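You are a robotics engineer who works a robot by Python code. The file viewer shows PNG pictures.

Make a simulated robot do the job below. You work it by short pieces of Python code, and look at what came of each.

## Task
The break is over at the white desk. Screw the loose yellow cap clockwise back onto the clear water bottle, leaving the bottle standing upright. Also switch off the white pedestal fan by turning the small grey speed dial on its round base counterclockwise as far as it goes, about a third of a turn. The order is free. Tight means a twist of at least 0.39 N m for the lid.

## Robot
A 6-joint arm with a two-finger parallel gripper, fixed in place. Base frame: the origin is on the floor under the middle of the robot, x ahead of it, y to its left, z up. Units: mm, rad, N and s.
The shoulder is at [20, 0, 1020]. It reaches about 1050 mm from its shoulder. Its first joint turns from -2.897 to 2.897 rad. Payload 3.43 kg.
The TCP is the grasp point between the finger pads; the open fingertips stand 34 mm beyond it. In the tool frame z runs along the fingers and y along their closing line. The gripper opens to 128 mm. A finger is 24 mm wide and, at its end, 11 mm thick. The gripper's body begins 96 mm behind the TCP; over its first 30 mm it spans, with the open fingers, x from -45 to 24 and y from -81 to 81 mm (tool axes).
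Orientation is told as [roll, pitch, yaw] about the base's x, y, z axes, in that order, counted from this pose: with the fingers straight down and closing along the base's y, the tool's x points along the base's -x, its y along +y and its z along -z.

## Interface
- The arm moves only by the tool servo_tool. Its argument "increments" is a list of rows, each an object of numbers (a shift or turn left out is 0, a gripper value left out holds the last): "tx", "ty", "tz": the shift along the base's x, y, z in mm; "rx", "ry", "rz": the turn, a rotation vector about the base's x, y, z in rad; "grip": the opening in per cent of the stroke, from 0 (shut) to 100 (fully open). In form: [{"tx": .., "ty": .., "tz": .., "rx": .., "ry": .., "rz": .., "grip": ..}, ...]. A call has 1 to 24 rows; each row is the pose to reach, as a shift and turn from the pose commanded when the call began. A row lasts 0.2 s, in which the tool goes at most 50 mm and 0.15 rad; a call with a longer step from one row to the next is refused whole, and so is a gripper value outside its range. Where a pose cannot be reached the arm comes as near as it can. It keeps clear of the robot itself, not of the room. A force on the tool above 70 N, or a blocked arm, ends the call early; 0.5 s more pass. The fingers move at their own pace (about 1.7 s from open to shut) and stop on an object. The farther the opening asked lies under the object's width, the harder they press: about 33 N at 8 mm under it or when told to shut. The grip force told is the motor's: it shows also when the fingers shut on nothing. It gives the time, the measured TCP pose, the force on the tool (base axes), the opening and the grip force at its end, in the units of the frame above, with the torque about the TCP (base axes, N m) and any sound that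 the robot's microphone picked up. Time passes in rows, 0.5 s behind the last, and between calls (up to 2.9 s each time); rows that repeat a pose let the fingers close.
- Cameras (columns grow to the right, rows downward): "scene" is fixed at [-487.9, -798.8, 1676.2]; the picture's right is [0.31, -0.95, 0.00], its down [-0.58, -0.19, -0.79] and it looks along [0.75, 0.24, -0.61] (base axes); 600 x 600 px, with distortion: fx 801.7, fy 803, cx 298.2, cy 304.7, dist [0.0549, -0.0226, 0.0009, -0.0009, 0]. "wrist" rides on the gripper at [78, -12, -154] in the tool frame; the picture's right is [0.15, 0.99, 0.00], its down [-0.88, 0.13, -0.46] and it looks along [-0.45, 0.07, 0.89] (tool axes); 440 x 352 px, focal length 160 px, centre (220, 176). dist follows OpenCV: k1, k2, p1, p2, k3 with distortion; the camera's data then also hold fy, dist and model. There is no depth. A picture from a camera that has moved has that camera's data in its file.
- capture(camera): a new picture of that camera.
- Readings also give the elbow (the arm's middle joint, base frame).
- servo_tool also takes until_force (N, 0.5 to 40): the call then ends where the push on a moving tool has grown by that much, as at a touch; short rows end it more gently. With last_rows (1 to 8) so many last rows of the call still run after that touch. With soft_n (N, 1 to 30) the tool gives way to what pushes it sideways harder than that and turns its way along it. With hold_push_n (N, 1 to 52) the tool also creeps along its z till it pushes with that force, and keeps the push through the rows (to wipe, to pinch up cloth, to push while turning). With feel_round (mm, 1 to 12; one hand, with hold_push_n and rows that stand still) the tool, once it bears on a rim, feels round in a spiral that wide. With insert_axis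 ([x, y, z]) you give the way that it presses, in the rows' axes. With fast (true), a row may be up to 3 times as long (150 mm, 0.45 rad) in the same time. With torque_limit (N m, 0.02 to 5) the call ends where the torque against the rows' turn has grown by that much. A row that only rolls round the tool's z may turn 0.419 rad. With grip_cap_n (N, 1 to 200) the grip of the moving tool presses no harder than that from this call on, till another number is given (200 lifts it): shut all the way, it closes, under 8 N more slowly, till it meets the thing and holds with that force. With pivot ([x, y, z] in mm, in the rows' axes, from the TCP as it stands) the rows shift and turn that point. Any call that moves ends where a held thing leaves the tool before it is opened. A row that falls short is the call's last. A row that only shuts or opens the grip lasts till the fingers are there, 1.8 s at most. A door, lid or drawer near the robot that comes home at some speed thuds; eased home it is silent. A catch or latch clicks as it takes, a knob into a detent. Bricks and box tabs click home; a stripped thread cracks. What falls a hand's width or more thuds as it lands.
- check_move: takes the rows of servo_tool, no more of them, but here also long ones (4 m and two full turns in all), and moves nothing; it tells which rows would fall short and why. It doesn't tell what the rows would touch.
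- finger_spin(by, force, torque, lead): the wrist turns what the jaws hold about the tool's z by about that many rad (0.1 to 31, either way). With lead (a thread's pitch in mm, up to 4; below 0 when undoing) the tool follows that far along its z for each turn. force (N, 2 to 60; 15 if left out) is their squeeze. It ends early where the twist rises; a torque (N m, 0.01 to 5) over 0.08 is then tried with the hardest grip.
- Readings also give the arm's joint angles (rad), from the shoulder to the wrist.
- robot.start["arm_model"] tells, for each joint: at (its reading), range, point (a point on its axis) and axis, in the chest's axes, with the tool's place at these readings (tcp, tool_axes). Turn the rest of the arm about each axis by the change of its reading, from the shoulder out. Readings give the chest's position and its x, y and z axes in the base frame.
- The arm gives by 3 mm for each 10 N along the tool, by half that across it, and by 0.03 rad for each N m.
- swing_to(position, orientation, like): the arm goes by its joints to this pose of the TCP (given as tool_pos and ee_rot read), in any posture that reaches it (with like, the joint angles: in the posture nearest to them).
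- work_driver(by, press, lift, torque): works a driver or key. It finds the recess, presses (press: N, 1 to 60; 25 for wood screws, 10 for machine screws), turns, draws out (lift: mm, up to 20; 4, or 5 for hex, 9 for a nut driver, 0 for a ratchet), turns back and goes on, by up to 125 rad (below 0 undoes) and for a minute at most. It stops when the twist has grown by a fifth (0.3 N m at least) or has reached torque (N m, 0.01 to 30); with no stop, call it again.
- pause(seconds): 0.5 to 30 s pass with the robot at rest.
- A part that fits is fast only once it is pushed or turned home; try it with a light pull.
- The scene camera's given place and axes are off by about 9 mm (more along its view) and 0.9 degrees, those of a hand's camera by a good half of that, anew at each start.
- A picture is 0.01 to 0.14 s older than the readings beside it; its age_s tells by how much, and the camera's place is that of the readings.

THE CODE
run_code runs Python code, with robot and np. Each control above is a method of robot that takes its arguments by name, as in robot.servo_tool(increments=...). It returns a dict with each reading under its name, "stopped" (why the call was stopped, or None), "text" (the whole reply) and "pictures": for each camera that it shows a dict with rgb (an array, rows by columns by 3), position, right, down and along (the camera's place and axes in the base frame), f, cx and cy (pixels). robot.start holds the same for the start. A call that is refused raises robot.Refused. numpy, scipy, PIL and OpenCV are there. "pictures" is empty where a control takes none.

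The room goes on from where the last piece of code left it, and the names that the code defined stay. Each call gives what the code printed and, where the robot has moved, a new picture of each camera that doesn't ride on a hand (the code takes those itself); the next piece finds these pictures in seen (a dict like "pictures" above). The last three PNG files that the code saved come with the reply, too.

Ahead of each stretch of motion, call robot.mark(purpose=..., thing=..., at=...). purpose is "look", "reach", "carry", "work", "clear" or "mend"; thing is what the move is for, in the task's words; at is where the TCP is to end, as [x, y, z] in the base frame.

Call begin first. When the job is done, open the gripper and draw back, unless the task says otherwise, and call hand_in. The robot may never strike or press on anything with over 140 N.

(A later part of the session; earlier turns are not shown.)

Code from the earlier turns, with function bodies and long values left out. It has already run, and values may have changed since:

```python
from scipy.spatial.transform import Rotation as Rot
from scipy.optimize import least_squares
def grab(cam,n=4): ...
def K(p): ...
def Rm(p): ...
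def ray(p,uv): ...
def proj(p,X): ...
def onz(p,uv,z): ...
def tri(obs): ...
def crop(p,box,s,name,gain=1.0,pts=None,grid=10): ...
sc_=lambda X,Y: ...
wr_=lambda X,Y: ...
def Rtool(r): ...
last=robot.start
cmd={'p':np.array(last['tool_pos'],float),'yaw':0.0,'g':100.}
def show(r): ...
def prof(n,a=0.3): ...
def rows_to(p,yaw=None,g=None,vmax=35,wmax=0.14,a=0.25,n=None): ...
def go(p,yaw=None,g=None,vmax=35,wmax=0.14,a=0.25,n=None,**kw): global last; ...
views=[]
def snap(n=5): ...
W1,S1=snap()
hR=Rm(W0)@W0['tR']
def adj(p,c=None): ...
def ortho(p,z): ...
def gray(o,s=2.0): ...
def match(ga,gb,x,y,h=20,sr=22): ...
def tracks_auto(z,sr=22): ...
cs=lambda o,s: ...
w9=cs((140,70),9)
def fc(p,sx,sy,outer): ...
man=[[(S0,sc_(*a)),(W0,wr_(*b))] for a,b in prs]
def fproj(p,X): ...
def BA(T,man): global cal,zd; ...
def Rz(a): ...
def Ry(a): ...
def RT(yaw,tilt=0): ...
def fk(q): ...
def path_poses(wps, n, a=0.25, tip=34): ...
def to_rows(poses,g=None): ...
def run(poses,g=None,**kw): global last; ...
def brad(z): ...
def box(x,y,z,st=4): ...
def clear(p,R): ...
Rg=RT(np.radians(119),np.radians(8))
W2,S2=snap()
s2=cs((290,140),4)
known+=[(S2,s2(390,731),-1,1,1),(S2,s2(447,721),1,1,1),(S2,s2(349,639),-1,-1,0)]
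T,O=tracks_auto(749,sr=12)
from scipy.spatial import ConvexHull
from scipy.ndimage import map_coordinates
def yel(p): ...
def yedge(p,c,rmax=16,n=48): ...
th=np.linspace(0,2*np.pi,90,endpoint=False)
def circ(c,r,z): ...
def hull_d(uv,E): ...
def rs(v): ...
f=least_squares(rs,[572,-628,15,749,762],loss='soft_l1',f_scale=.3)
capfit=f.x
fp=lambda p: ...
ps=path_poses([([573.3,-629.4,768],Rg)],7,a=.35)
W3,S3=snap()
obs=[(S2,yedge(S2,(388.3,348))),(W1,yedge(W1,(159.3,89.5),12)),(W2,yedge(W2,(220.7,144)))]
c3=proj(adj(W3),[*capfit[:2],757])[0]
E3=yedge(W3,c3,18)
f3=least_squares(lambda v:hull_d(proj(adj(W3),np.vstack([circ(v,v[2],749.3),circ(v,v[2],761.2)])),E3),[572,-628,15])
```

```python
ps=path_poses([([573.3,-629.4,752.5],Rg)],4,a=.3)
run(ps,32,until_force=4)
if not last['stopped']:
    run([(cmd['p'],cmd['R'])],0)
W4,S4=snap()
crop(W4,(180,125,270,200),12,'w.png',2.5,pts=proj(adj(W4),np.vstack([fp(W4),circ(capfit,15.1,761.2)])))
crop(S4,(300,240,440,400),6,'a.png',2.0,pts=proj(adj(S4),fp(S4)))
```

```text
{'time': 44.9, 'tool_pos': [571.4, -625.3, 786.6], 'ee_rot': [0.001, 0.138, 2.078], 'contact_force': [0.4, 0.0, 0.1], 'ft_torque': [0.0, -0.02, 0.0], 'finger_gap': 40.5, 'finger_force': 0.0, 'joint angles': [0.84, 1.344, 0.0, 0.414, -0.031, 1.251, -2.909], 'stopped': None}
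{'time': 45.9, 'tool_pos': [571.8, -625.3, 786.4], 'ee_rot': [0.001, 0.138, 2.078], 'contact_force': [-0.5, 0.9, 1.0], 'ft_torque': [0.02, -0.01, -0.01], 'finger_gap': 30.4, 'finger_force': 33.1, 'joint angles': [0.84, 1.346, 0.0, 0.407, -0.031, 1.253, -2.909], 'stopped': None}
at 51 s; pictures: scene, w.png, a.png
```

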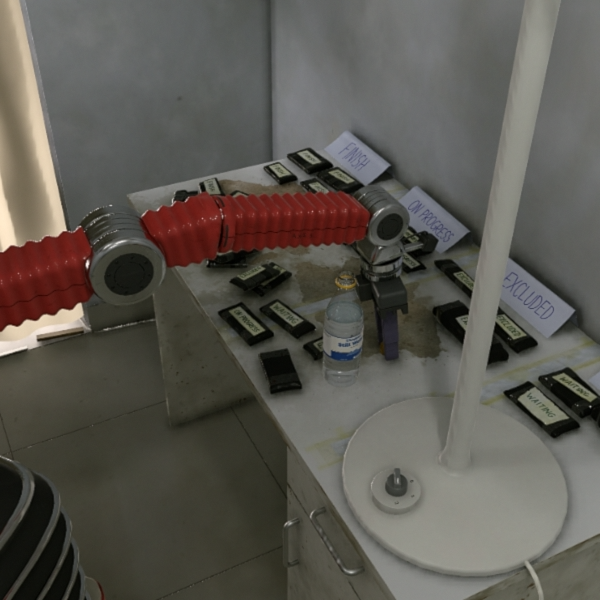

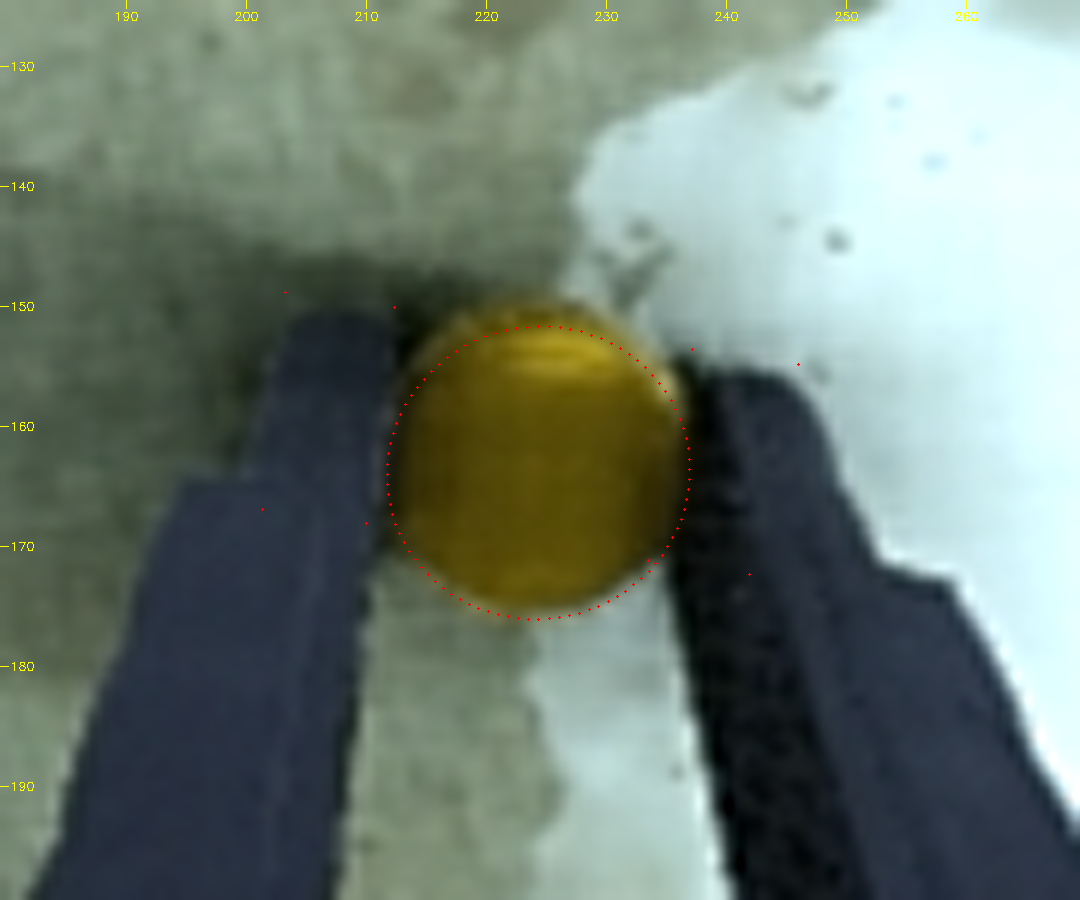

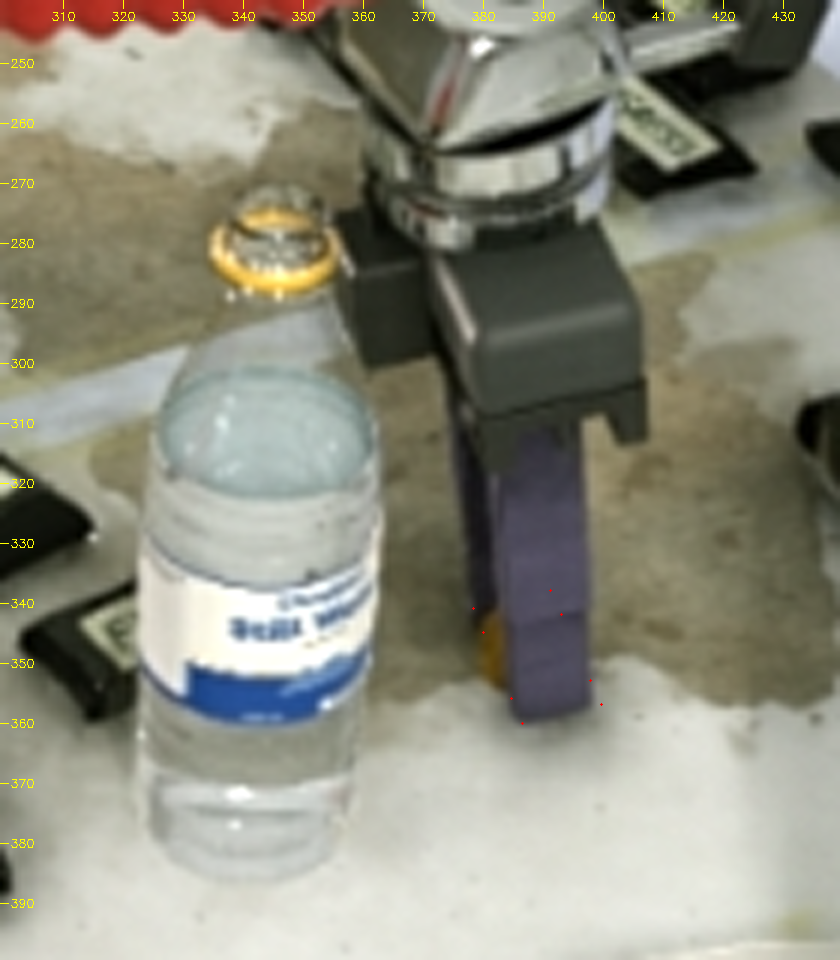

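```python
B=np.array([485.5,-565.7])
capT=Rg.T@(np.array([572.6,-628.6,749.3])-np.array([571.4,-625.2,786.2])); print(capT)
robot.mark(purpose='carry',thing='yellow cap',at=[484,-562,992])
ps=path_poses([([566,-624,850],Rg),([548,-617,925],Rg),([506.5,-603,974],Rg)],12,a=.3)
for q in ps: print(q[0].round(),clear(*q))
run(ps)
W5,S5=snap(6)
crop(W5,(180,135,270,225),12,'w.png',2.0,pts=proj(adj(W5),np.vstack([circ(B,16,948)])))
crop(S5,(320,235,400,305),12,'a.png',2.0,pts=proj(adj(S5),fp(S5)))
```

```text
[-1.6146  0.5988 37.0357]
[ 571. -625.  790.] {'body': 24, 'bump': 12, 'cam': 92, 'cyl': 22, 'f': 36, 'reach': 799}
[ 571. -625.  802.] {'body': 25, 'bump': 15, 'cam': 93, 'cyl': 24, 'f': 37, 'reach': 799}
[ 570. -624.  822.] {'body': 29, 'bump': 20, 'cam': 95, 'cyl': 26, 'f': 39, 'reach': 799}
[ 567. -622.  849.] {'body': 34, 'bump': 22, 'cam': 97, 'cyl': 31, 'f': 40, 'reach': 798}
[ 564. -620.  878.] {'body': 35, 'bump': 28, 'cam': 107, 'cyl': 52, 'f': 41, 'reach': 798}
[ 560. -618.  906.] {'body': 45, 'bump': 50, 'cam': 122, 'cyl': 78, 'f': 41, 'reach': 798}
[ 554. -616.  935.] {'body': 66, 'bump': 77, 'cam': 140, 'cyl': 106, 'f': 40, 'reach': 798}
[ 545. -613.  961.] {'body': 89, 'bump': 103, 'cam': 158, 'cyl': 131, 'f': 41, 'reach': 795}
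[ 531. -608.  983.] {'body': 109, 'bump': 124, 'cam': 173, 'cyl': 153, 'f': 35, 'reach': 788}
[ 517. -603.  997.] {'body': 123, 'bump': 139, 'cam': 184, 'cyl': 167, 'f': 29, 'reach': 780}
[ 507. -600. 1005.] {'body': 131, 'bump': 147, 'cam': 190, 'cyl': 175, 'f': 27, 'reach': 775}
[ 504. -599. 1008.] {'body': 133, 'bump': 150, 'cam': 192, 'cyl': 178, 'f': 27, 'reach': 773}
{'time': 54.2, 'tool_pos': [504.4, -598.0, 1007.4], 'ee_rot': [0.001, 0.138, 2.078], 'contact_force': [0.0, 0.1, -0.1], 'ft_torque': [0.02, 0.01, 0.01], 'finger_gap': 30.3, 'finger_force': 33.1, 'joint angles': [0.881, 0.876, 0.0, 0.757, -0.026, 1.372, -2.957], 'stopped': None}
at 60 s; pictures: scene, w.png, a.png
```

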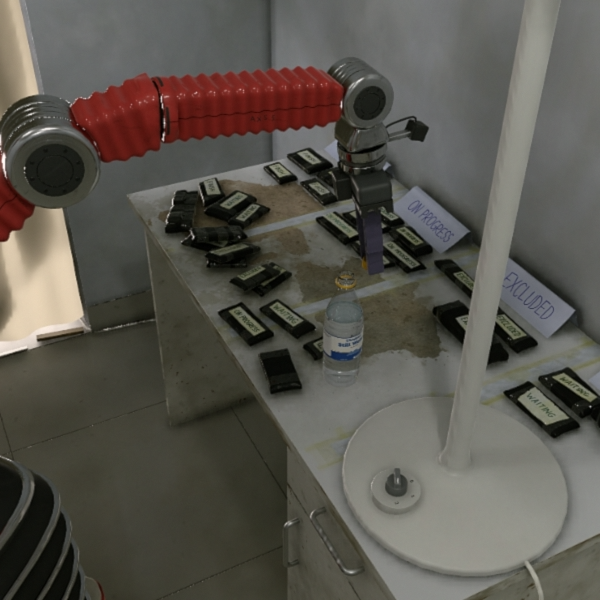

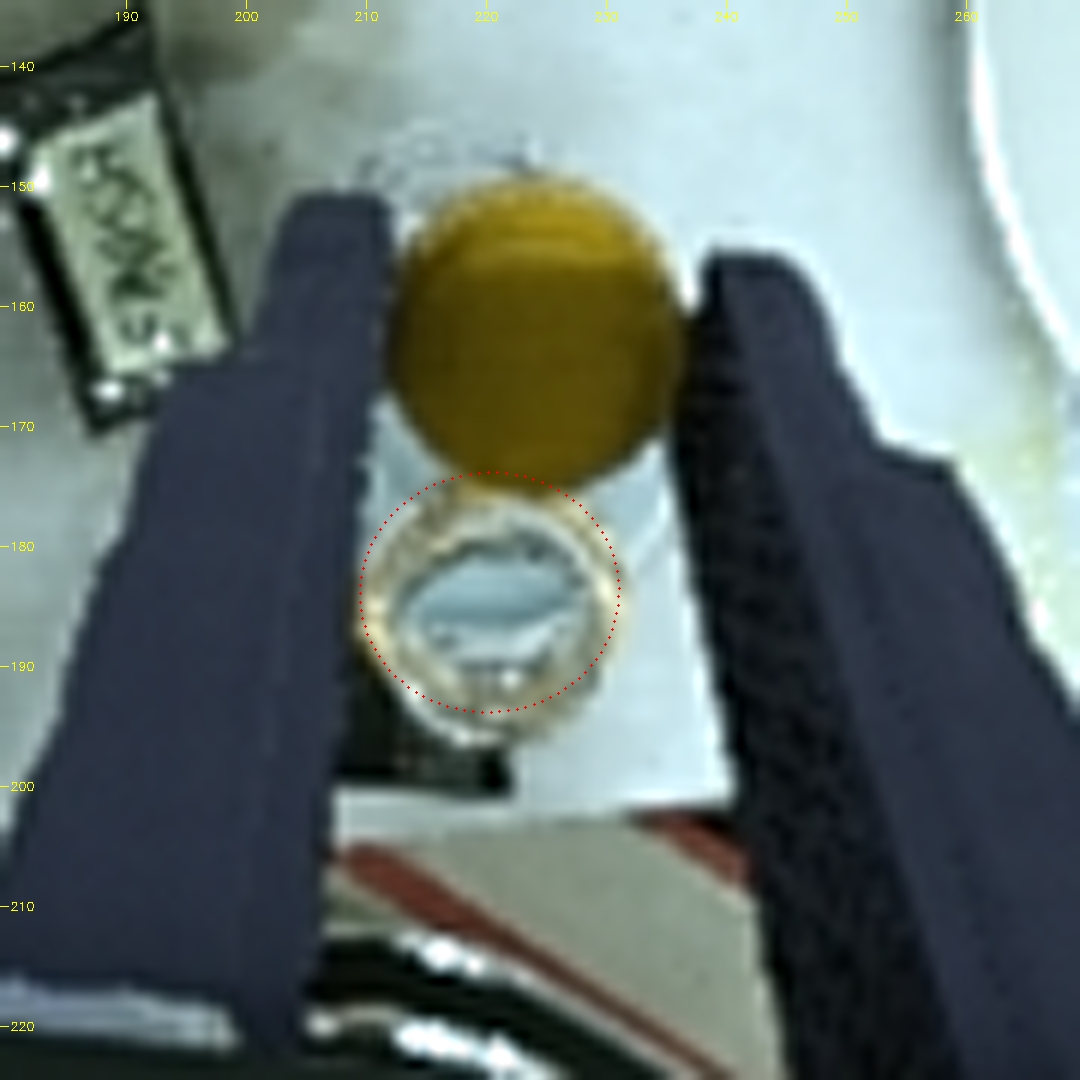

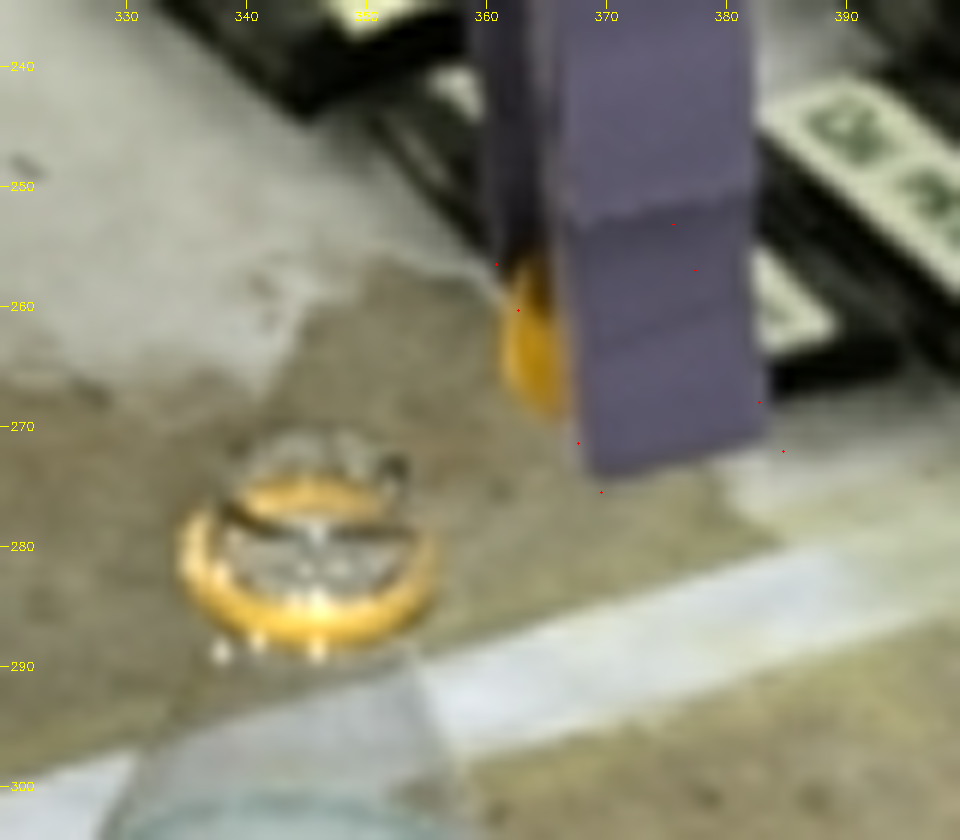

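```python
for w,s in views: print((w['tR'].T@(w['position']-w['tp'])).round(2),Rot.from_matrix(Rm(w)@w['tR']@hR.T).as_rotvec())
T,O=tracks_auto(749,sr=8); x=BA(T,man)
f=least_squares(rs,[572,-628,15,749,762],loss='soft_l1',f_scale=.3); print('cap',f.x)
w12=cs((180,135),12); s12=cs((320,235),12)
ringE=[(S5,np.array([s12(*q) for q in[(177,550),(181,575),(205,610),(250,635),(310,648),(370,635),(420,605),(438,565),(190,520)]])),
(W5,np.array([w12(*q) for q in[(355,610),(362,570),(385,525),(425,495),(600,525),(625,565),(631,600),(625,635),(365,650)]])),
(W1,np.array([w9(*q) for q in[(445,215),(490,224),(525,260),(544,320),(532,375),(500,408),(460,422),(405,228)]]))]
def rr(v): return np.concatenate([hull_d(proj(adj(p),np.vstack([circ(v,v[2],v[3]-1.5),circ(v,v[2],v[3]+1.5)])),E) for p,E in ringE])
fr=least_squares(rr,[485,-565,16,948]); print('ring',fr.x,fr.fun.round(1))
capE=np.array([w12(*q) for q in[(535,174),(470,190),(420,235),(388,340),(410,420),(455,470),(620,465),(665,420),(688,330),(655,240),(605,190)]])
zb=(W5['tp']+W5['tR']@capT); print('cap by kin',zb)
fc5=least_squares(lambda v:hull_d(proj(adj(W5),np.vstack([circ(v,v[2],zb[2]),circ(v,v[2]-.3,zb[2]+12)])),capE),[506,-602,15]); print('cap seen',fc5.x,fc5.fun.round(1))
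r5=least_squares(lambda v:hull_d(proj(adj(W5),np.vstack([circ(v,fr.x[2],fr.x[3]-1.5),circ(v,fr.x[2],fr.x[3]+1.5)])),ringE[1][1]),fr.x[:2]); print('ring W5',r5.x)
v=fr.x
crop(W5,(195,140,255,205),16,'w.png',1.5,pts=proj(adj(W5),np.vstack([circ(v,v[2],v[3]),circ(v,12.5,v[3]+13),circ(fc5.x,15,zb[2]+12)])))
crop(S5,(325,245,385,300),16,'a.png',2.0,pts=proj(adj(S5),np.vstack([circ(v,v[2],v[3]),circ(v,12.5,v[3]+13),circ(fc5.x,15,zb[2]+12),circ(fc5.x,15,zb[2])])))
crop(W1,(165,80,220,130),16,'b.png',1.5,pts=proj(adj(W1),np.vstack([circ(v,v[2],v[3]),circ(v,12.5,v[3]+13)])))
```

```text
[  76.96  -11.07 -152.39] [0. 0. 0.]
[  76.57  -12.23 -153.18] [ 0.0024 -0.0025  0.001 ]
[  77.91  -12.36 -154.46] [ 0.0007 -0.0007  0.0017]
[  76.36  -12.24 -153.75] [-0.0002 -0.0029  0.0031]
[  76.75  -10.57 -154.22] [ 0.0009 -0.0019  0.0026]
[  76.52  -13.   -154.35] [ 0.0014 -0.0023  0.0015]
cal [-13.517   -1.433    9.0279   0.0019  -0.0048   0.0056  -3.9474  -4.6292   3.5975   0.0046  -0.0043  -0.0029] zd 749.1444282204098 med 0.2865628944921876
sd [1.1793 1.3717 0.8526 0.0007 0.0009 0.0009 0.2725 0.3104 0.41   0.0004 0.0007 0.001  0.4414]
tool [[  21.9   53.7 -103.8]
 [  22.3   29.5 -104. ]
 [  21.7  -28.6 -103.2]
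 [  22.   -52.3 -103.4]]
known [ 1.2 -0.7  0.9 -1.2 -0.3 -1.6 -0.4  1.2  0.4  0.5  2.  -0.7  0.3  0.1 -0.1  0.3  1.5 -0.6 -0.4 -0.1 -1.2 -0.5 -0.3  0.1  0.6 -1.4 -0.6 -0.1 -0.4
  0.2  0.6 -1.1 -0.1 -0.1 -0.7 -0.9 -1.1  1.3  0.8  1.   0.5  0.3  0.5  0.8]
cap [ 571.964  -628.714    15.1559  749.4466  761.3022]
ring [ 484.211  -565.262    16.4554  948.3156] [ 0.5  0.2  0.1  0.1  0.4 -0.1 -0.2  0.2  0.1  0.2  0.  -0.  -0.3 -0.   0.4  0.4  0.2  0.1 -0.   0.1 -0.4 -0.6 -0.5 -0.3  0.1 -0.3]
cap by kin [ 505.542  -601.3642  970.4949]
cap seen [ 506.5846 -600.5367   15.1608] [ 0.1 -0.  -0.3  0.1 -0.1  0.2 -0.1 -0.1 -0.  -0.1  0.2]
ring W5 [ 483.9976 -565.2172]
at 60 s; pictures: w.png, a.png, b.png
```

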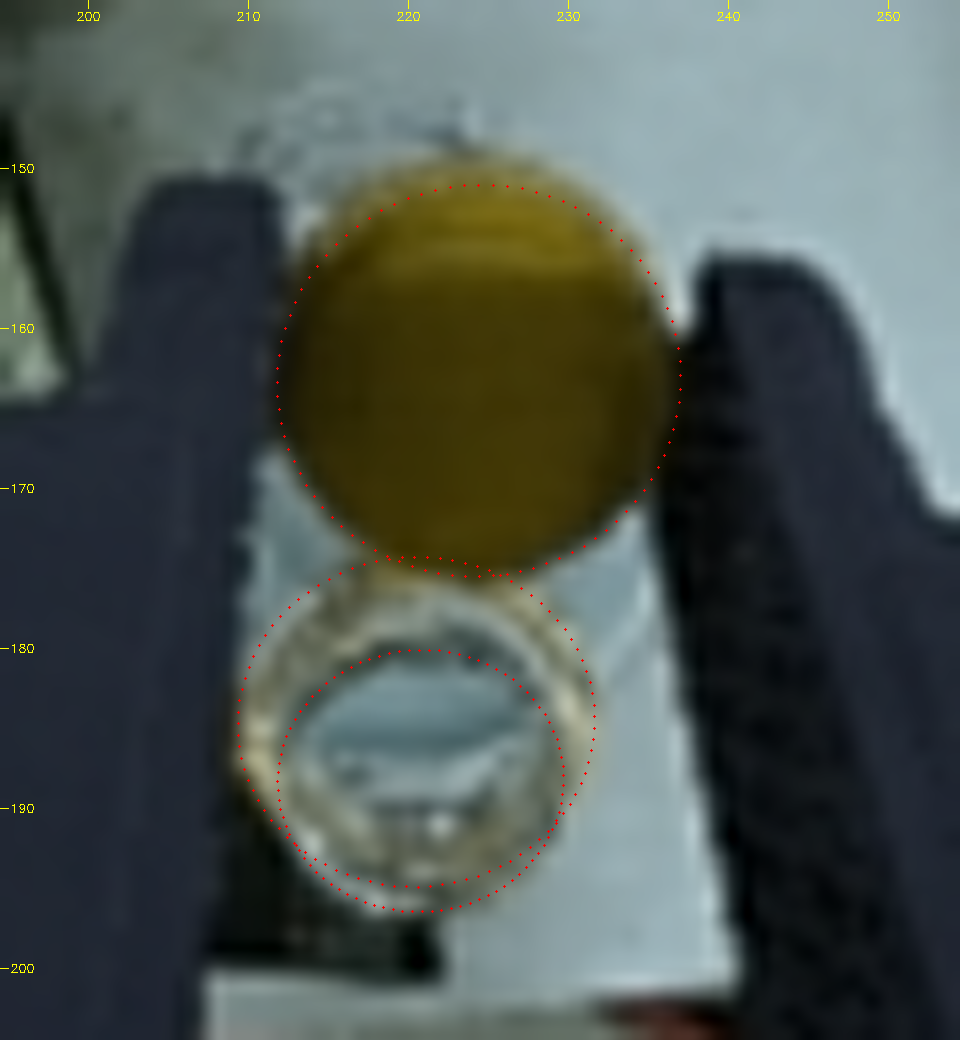

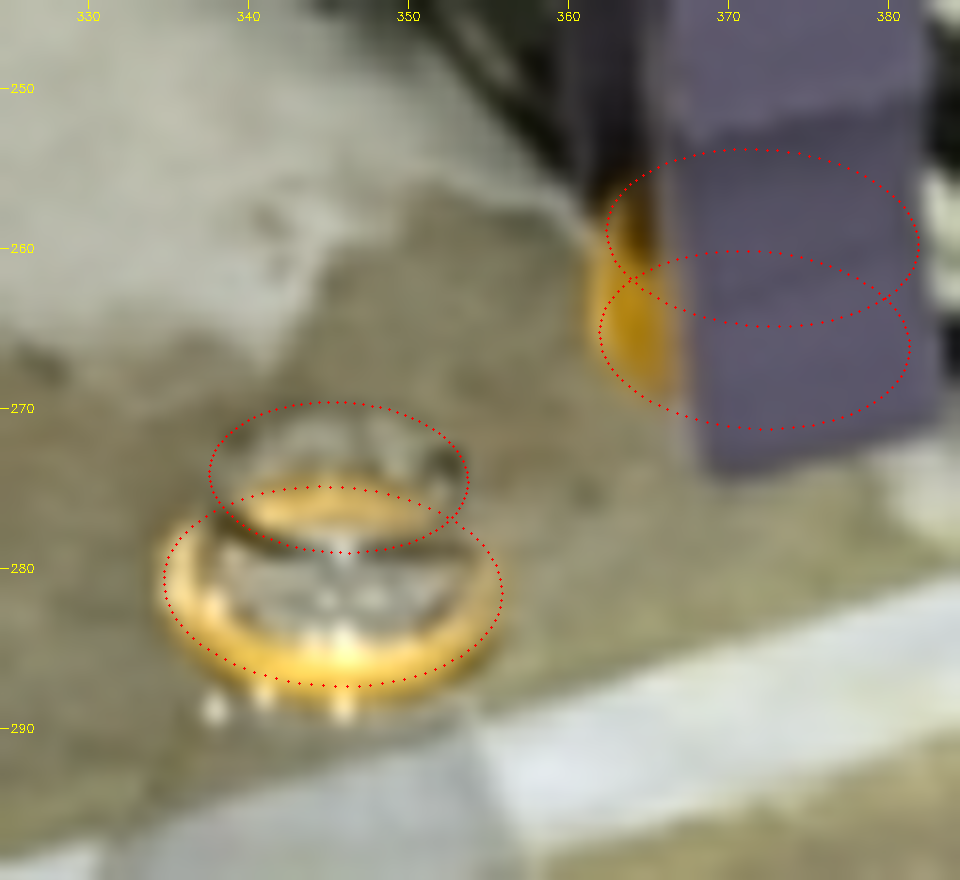

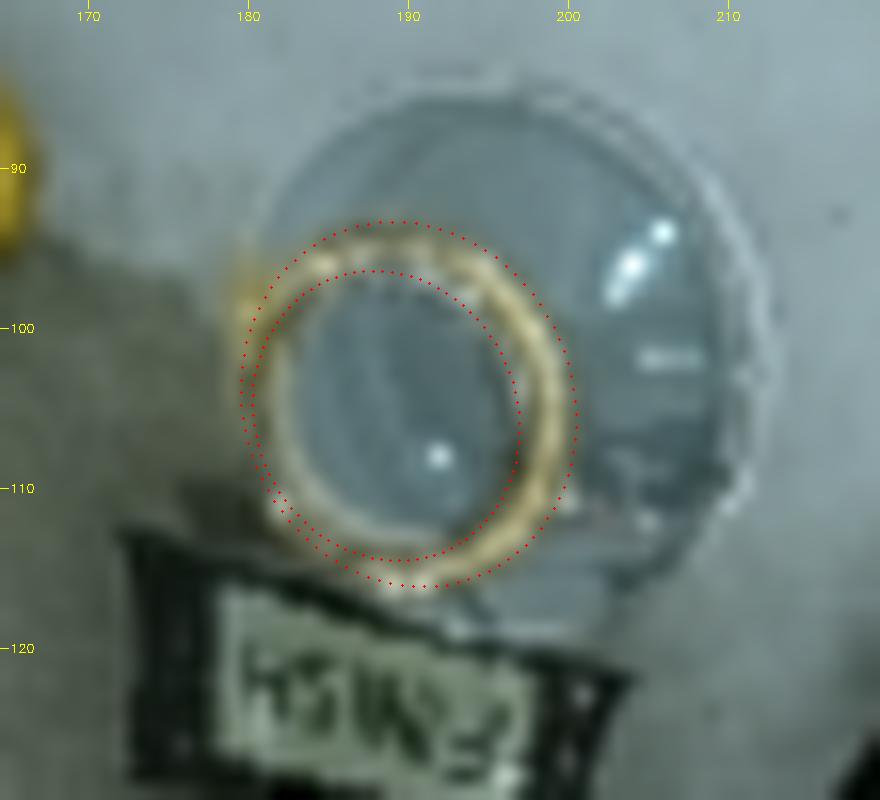

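```python
B=np.array([484.2,-565.3])
tipxy=np.array([506.5-22.3,-603+35.1])
ps=path_poses([([tipxy[0]+3,tipxy[1]-4.5,972.5],Rg),([*tipxy,968.5],Rg)],5,a=.35)
run(ps)
W6,S6=snap(3)
crop(W6,(195,135,255,195),14,'w.png',1.8)
crop(S6,(320,245,380,305),14,'a.png',2.0,pts=proj(adj(S6),np.vstack([circ(B,15.1,965),circ(B,15.1,977)])))
print(fk(last['joint angles'])[0],cmd['p'])
```

```text
{'time': 63.5, 'tool_pos': [483.4, -563.0, 1001.3], 'ee_rot': [0.001, 0.138, 2.078], 'contact_force': [-0.5, -0.1, 0.4], 'ft_torque': [-0.01, 0.04, 0.04], 'finger_gap': 30.3, 'finger_force': 33.1, 'joint angles': [0.874, 0.721, 0.0, 1.049, -0.028, 1.236, -2.946], 'stopped': None}
[ 482.4714 -563.1269 1003.9963] [ 481.9059 -563.7614 1002.1691]
at 67 s; pictures: scene, w.png, a.png
```

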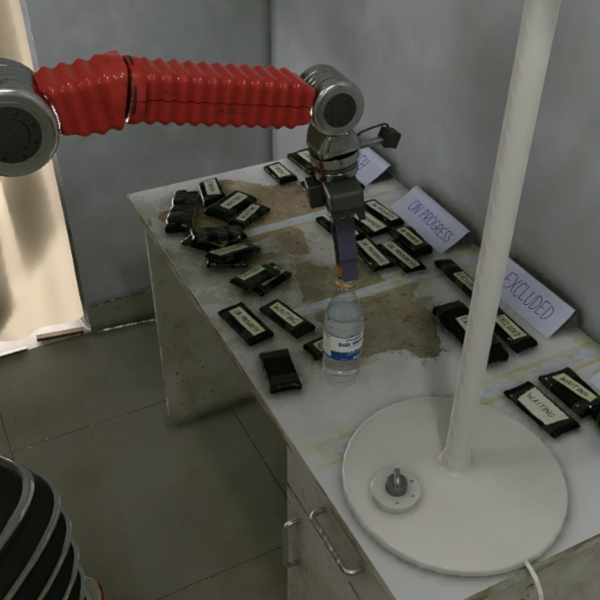

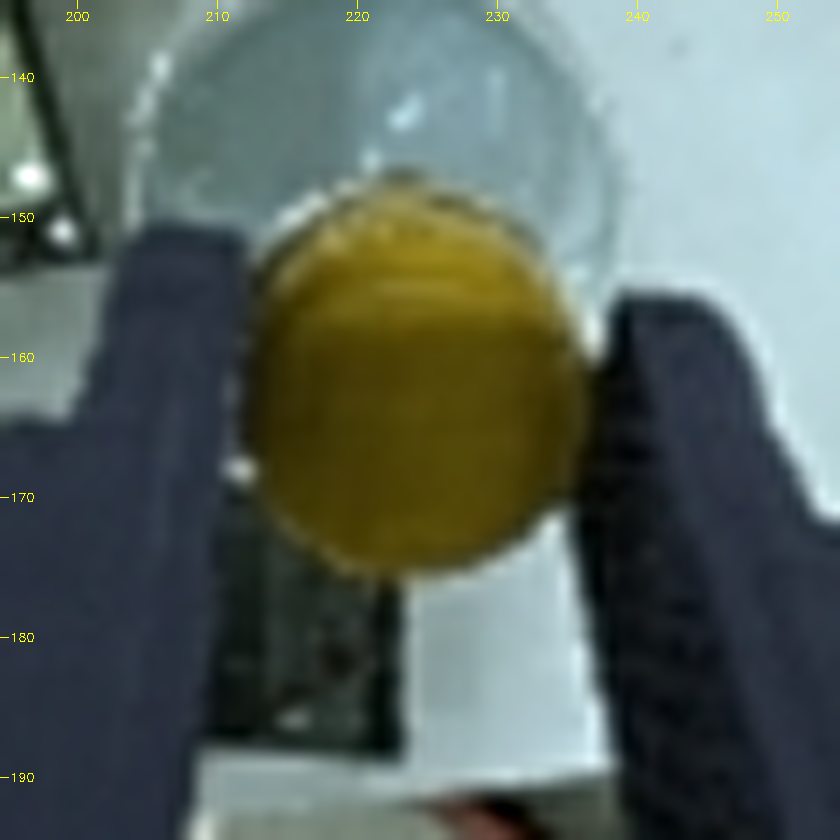

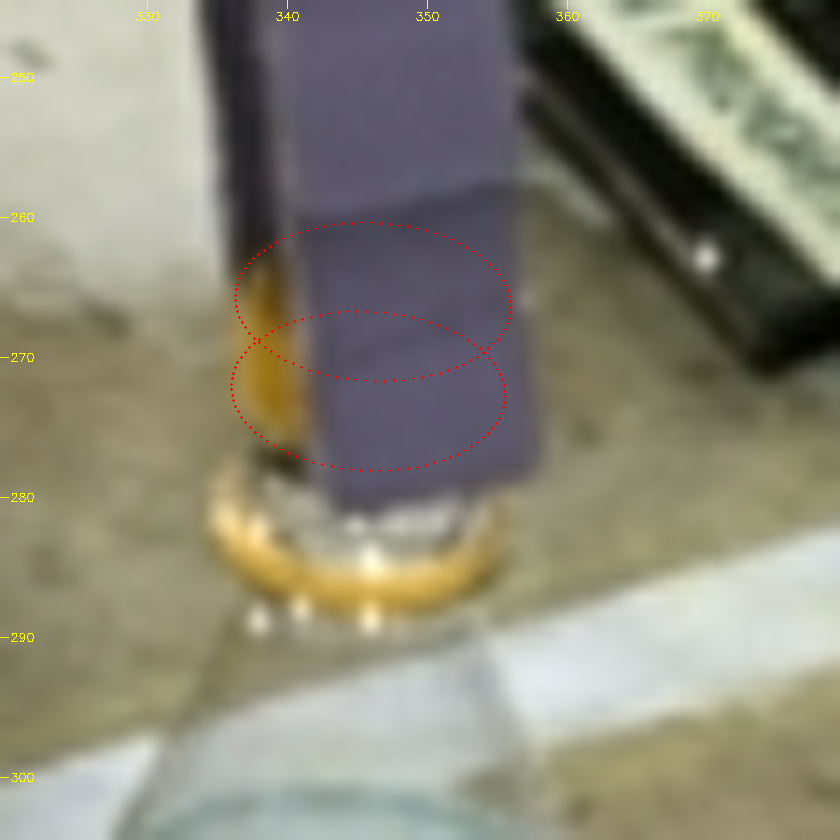

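```python
ps=[(cmd['p']+[-0.4,0,-1.0*(i+1)],Rg) for i in range(15)]
run(ps,until_force=3)
W7,S7=snap(3)
crop(W7,(195,125,255,195),12,'w.png',1.8)
crop(S7,(320,245,380,305),14,'a.png',2.0)
print('cap bottom',W7['tp']+W7['tR']@capT)
```

```text
time: 71.5
tool_pos: [481.3, -562.8, 991.9]
ee_rot: [0.004, 0.137, 2.079]
contact_force: [-0.8, -0.1, -2.0]
ft_torque: [0.02, 0.07, 0.01]
finger_gap: 30.3
finger_force: 32.9
joint angles: [0.874, 0.723, 0.0, 1.072, -0.03, 1.215, -2.944]
elbow: [210.2, -224.8, 1290.5]
joints allow a turn about the tool's z of: [5.934, 0.0]
chest position: [0.4, 0.3, 1018.6]
chest axes: [[1.0, 0.0, -0.0004], [0.0, 1.0, 0.0001], [0.0004, -0.0001, 1.0]]
stopped in row 12: the force on the tool changed by as much as was asked; the commanded pose now lies on the row's line, as far along as the tool got
cap bottom [ 482.3302 -566.1846  954.9935]
at 75 s; pictures: scene, w.png, a.png
```

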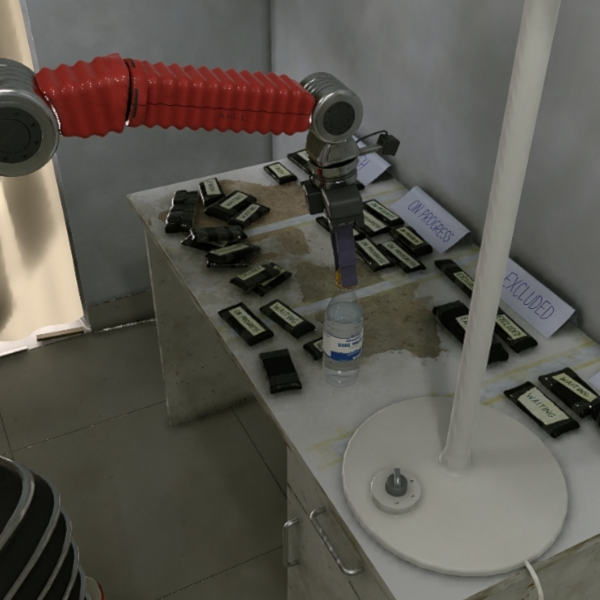

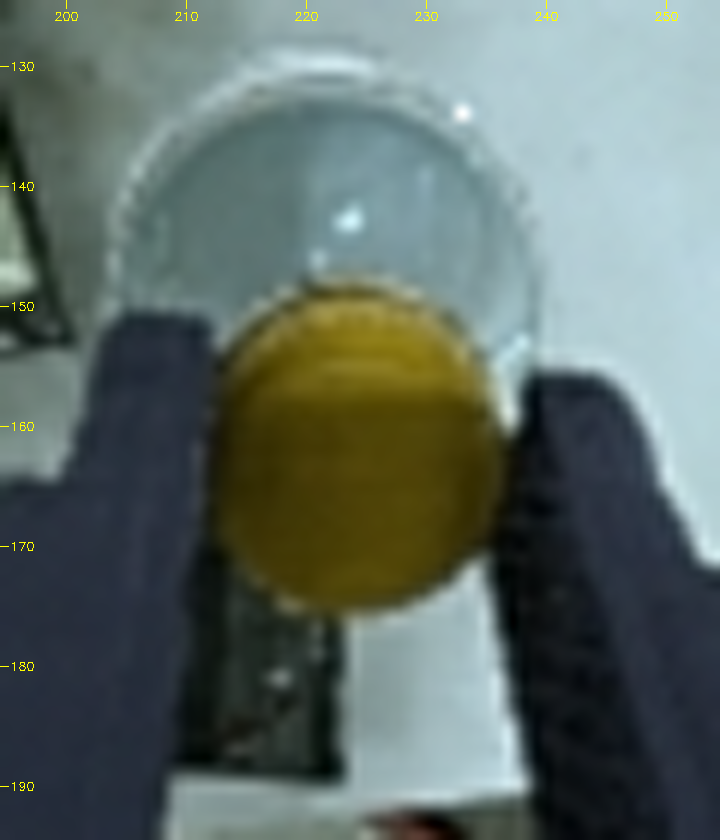

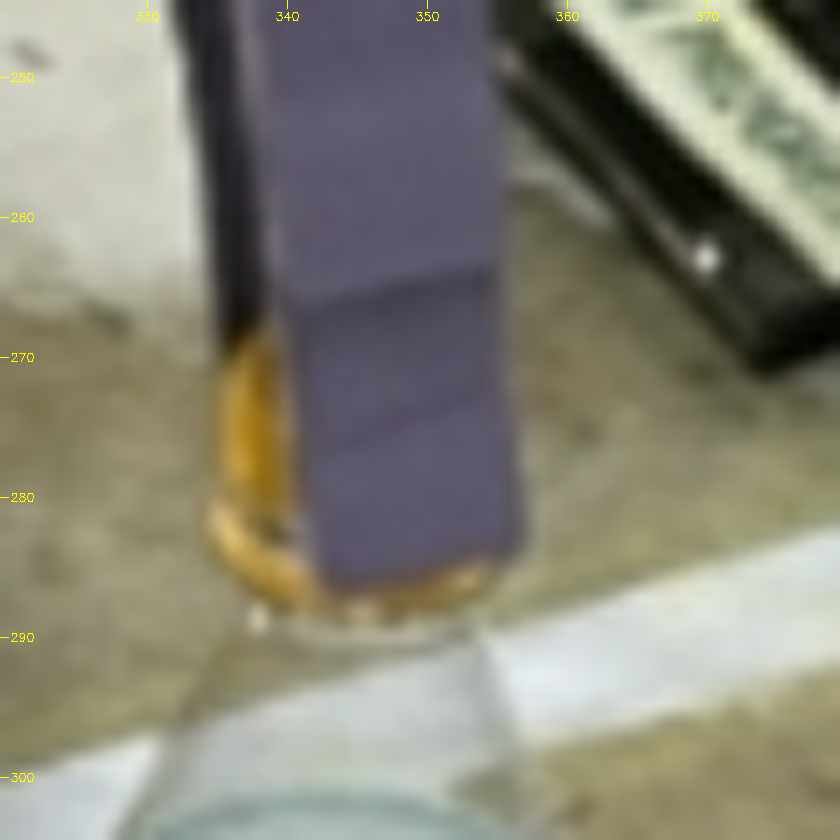

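```python
cmd['p']=np.array([481.5,-563.8,992.5]); cmd['R']=Rg
ax=cmd['p']+[1.55,-2.8,0]
n=18; A=np.radians(110)
ps=[]
for i,s_ in enumerate(prof(n,.22)):
    k=min(1,(i+1)/3)
    ps.append((ax+Rz(-A*s_)@(cmd['p']-ax)+[0.4*k,0,-3.0*k-0.9*s_],Rz(-A*s_)@Rg))
print(robot.check_move(increments=to_rows(ps))['text'])
robot.mark(purpose='work',thing='yellow cap',at=[float(v) for v in ps[-1][0].round()])
run(ps,torque_limit=0.2)
W8,S8=snap(3)
crop(W8,(175,115,275,205),9,'w.png',1.8)
crop(S8,(310,245,380,395),7,'a.png',1.8)
crop(S7,(310,245,380,395),7,'b.png',1.8)
print('cap bottom',W8['tp']+W8['tR']@capT)
```

```text
every row is in reach
{'time': 80.9, 'tool_pos': [486.5, -566.2, 991.5], 'ee_rot': [-0.005, 0.139, 0.156], 'contact_force': [0.4, -0.2, 4.4], 'ft_torque': [0.07, 0.03, 0.03], 'finger_gap': 30.3, 'finger_force': 33.3, 'joint angles': [0.841, 0.951, 0.0, 0.661, -0.119, 1.599, -0.997], 'stopped': None}
cap bottom [ 482.9459 -566.3403  954.5953]
at 84 s; pictures: scene, w.png, a.png, b.png
```

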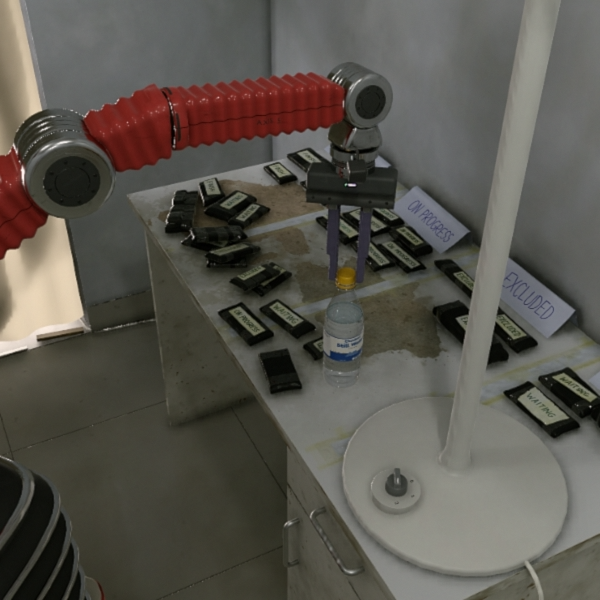

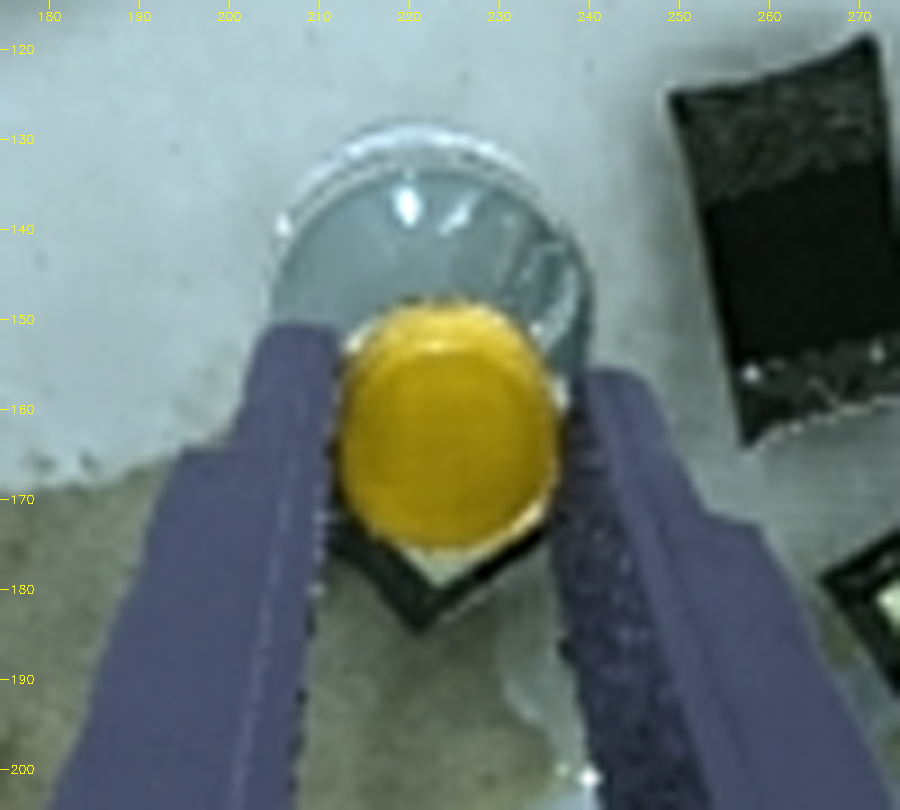

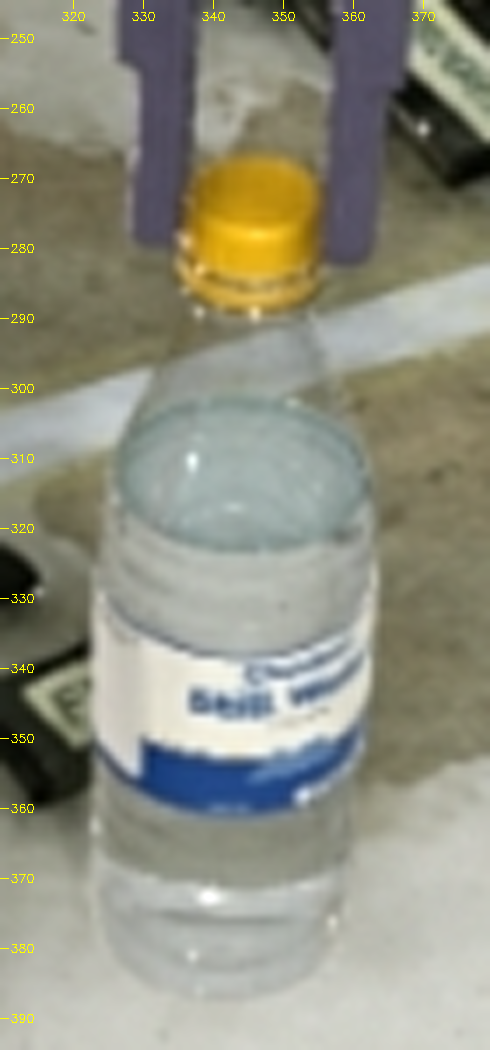

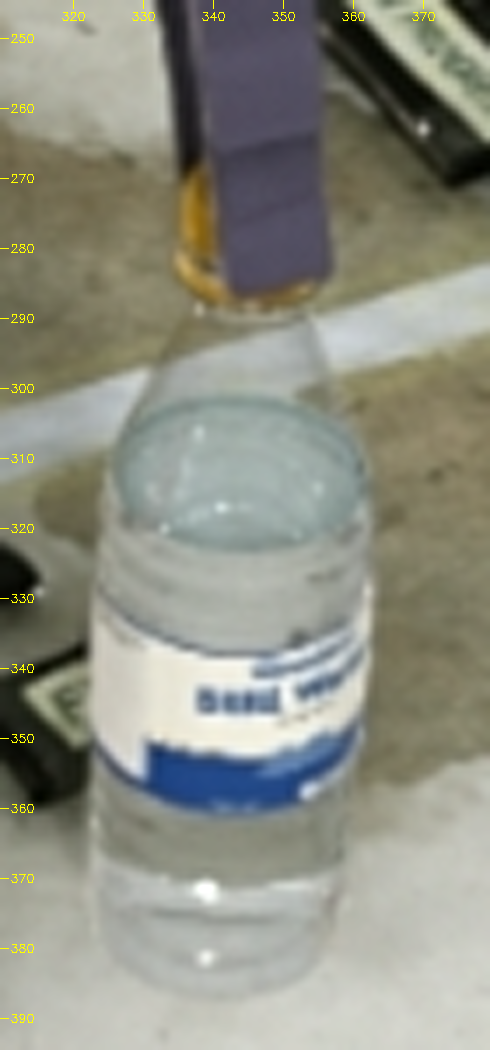

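```python
Bc=np.array([483.6,-566.2])
robot.mark(purpose='reach',thing='yellow cap',at=[484,-566,990])
p0,Rr=cmd['p'].copy(),cmd['R'].copy()
pre=[(p0+[0,0,1.5],Rr),(p0+[0,0,3],Rr),(p0+[0,0,3.2],Rr)]
Rv=RT(np.radians(118))
cmd['p']=pre[-1][0]; ps=path_poses([([*Bc,956.6],Rv)],17,a=.2); cmd['p']=p0
run(pre+ps,34)
W9,S9=snap(4)
zc=W9['tp'][2]-34
crop(W9,(185,125,265,195),12,'w.png',1.8,pts=proj(adj(W9),np.vstack([circ(W9['tp'],15.1,966.5),fp(W9)])))
crop(S9,(310,245,380,395),7,'a.png',1.8)
```

```text
{'time': 88.8, 'tool_pos': [483.5, -566.0, 991.3], 'ee_rot': [-0.001, -0.004, 2.06], 'contact_force': [-0.1, 0.8, 0.0], 'ft_torque': [0.02, -0.04, -0.02], 'finger_gap': 43.4, 'finger_force': 0.1, 'joint angles': [0.887, 0.86, 0.0, 0.826, 0.003, 1.457, -2.948], 'stopped': None}
at 93 s; pictures: scene, w.png, a.png
```

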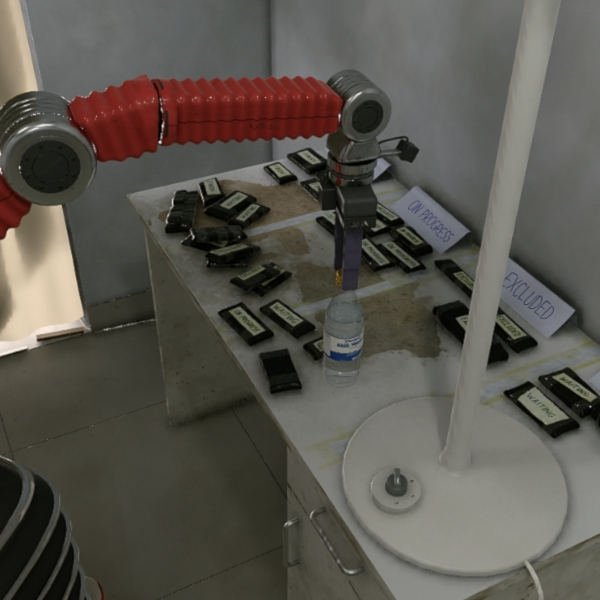

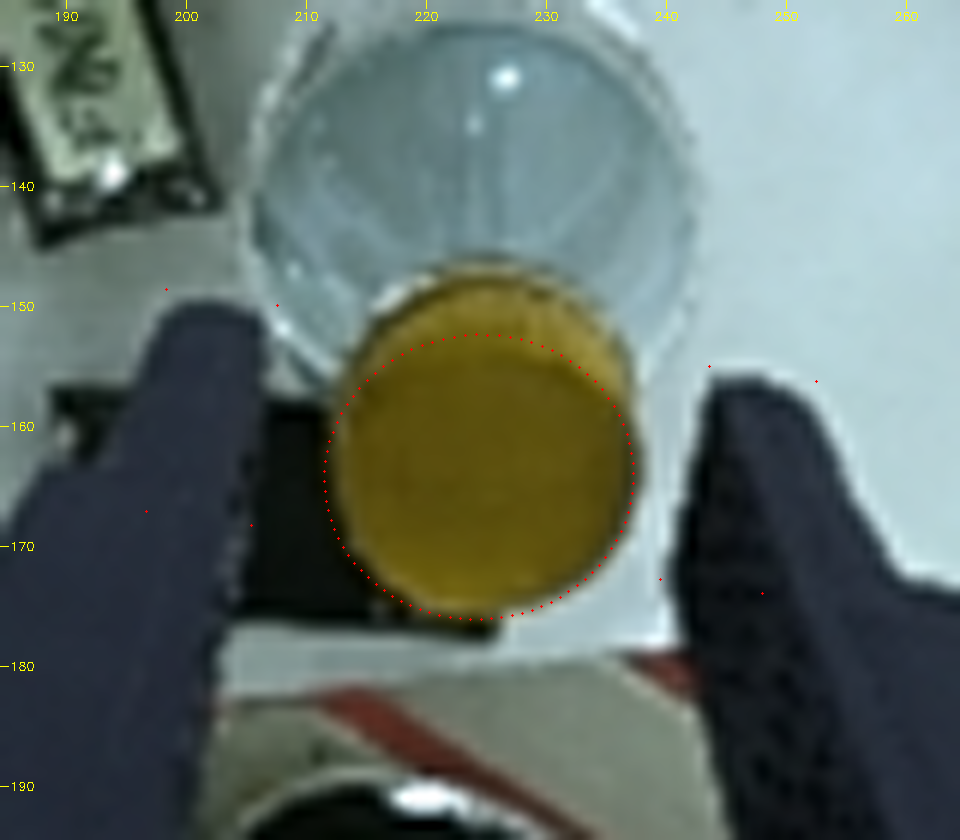

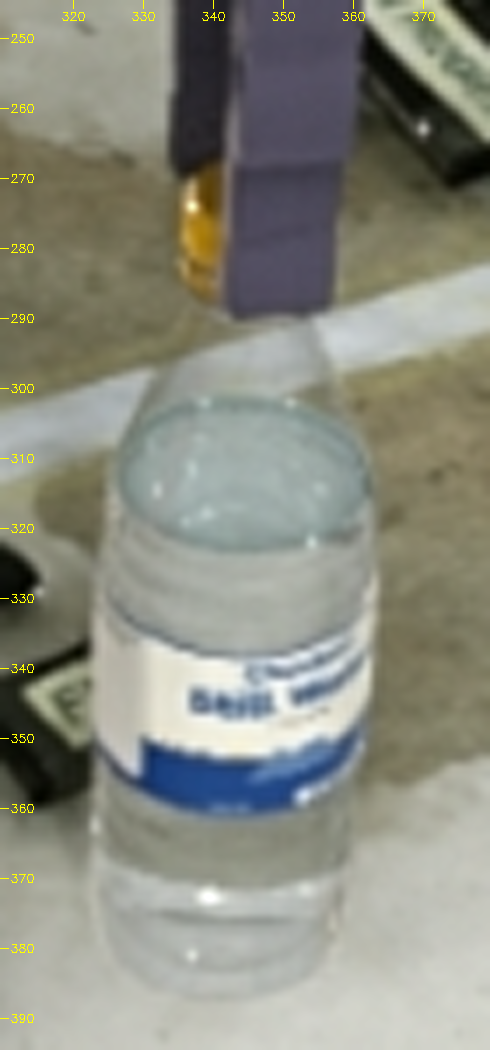

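```python
robot.mark(purpose='work',thing='yellow cap',at=[484,-566,987])
run([(cmd['p']+[-0.2,-0.1,-1.2],Rv)]*2,[34,0])
p0=cmd['p'].copy()
angs=np.cumsum([.03,.07,.11]+[.14]*21)
ps=[(p0+[0,0,-min(3,i+1)],Rz(-a)@Rv) for i,a in enumerate(angs)]
run(ps,hold_push_n=18,torque_limit=0.18)
W10,S10=snap(3)
crop(W10,(185,125,265,195),10,'w.png',1.8)
crop(S10,(310,245,380,395),7,'a.png',1.8)
```

```text
{'time': 94.7, 'tool_pos': [483.2, -566.5, 988.1], 'ee_rot': [-0.001, -0.004, 2.059], 'contact_force': [-0.6, 0.5, 1.2], 'ft_torque': [0.02, 0.02, -0.02], 'finger_gap': 30.2, 'finger_force': 32.8, 'joint angles': [0.887, 0.862, 0.0, 0.826, 0.002, 1.457, -2.946], 'stopped': None}
time: 100.6
tool_pos: [483.0, -567.4, 988.0]
ee_rot: [-0.009, -0.004, -1.08]
contact_force: [-1.8, -0.6, 17.7]
ft_torque: [-0.07, 0.11, 0.07]
finger_gap: 30.1
finger_force: 33.1
joint angles: [0.883, 0.862, 0.0, 0.831, -0.009, 1.447, 0.201]
elbow: [229.2, -252.8, 1251.9]
joints allow a turn about the tool's z of: [2.793, -3.142]
chest position: [0.1, 0.5, 1018.6]
chest axes: [[1.0, 0.0, 0.0], [0.0, 1.0, -0.0002], [0.0, 0.0002, 1.0]]
at 104 s; pictures: scene, w.png, a.png
```

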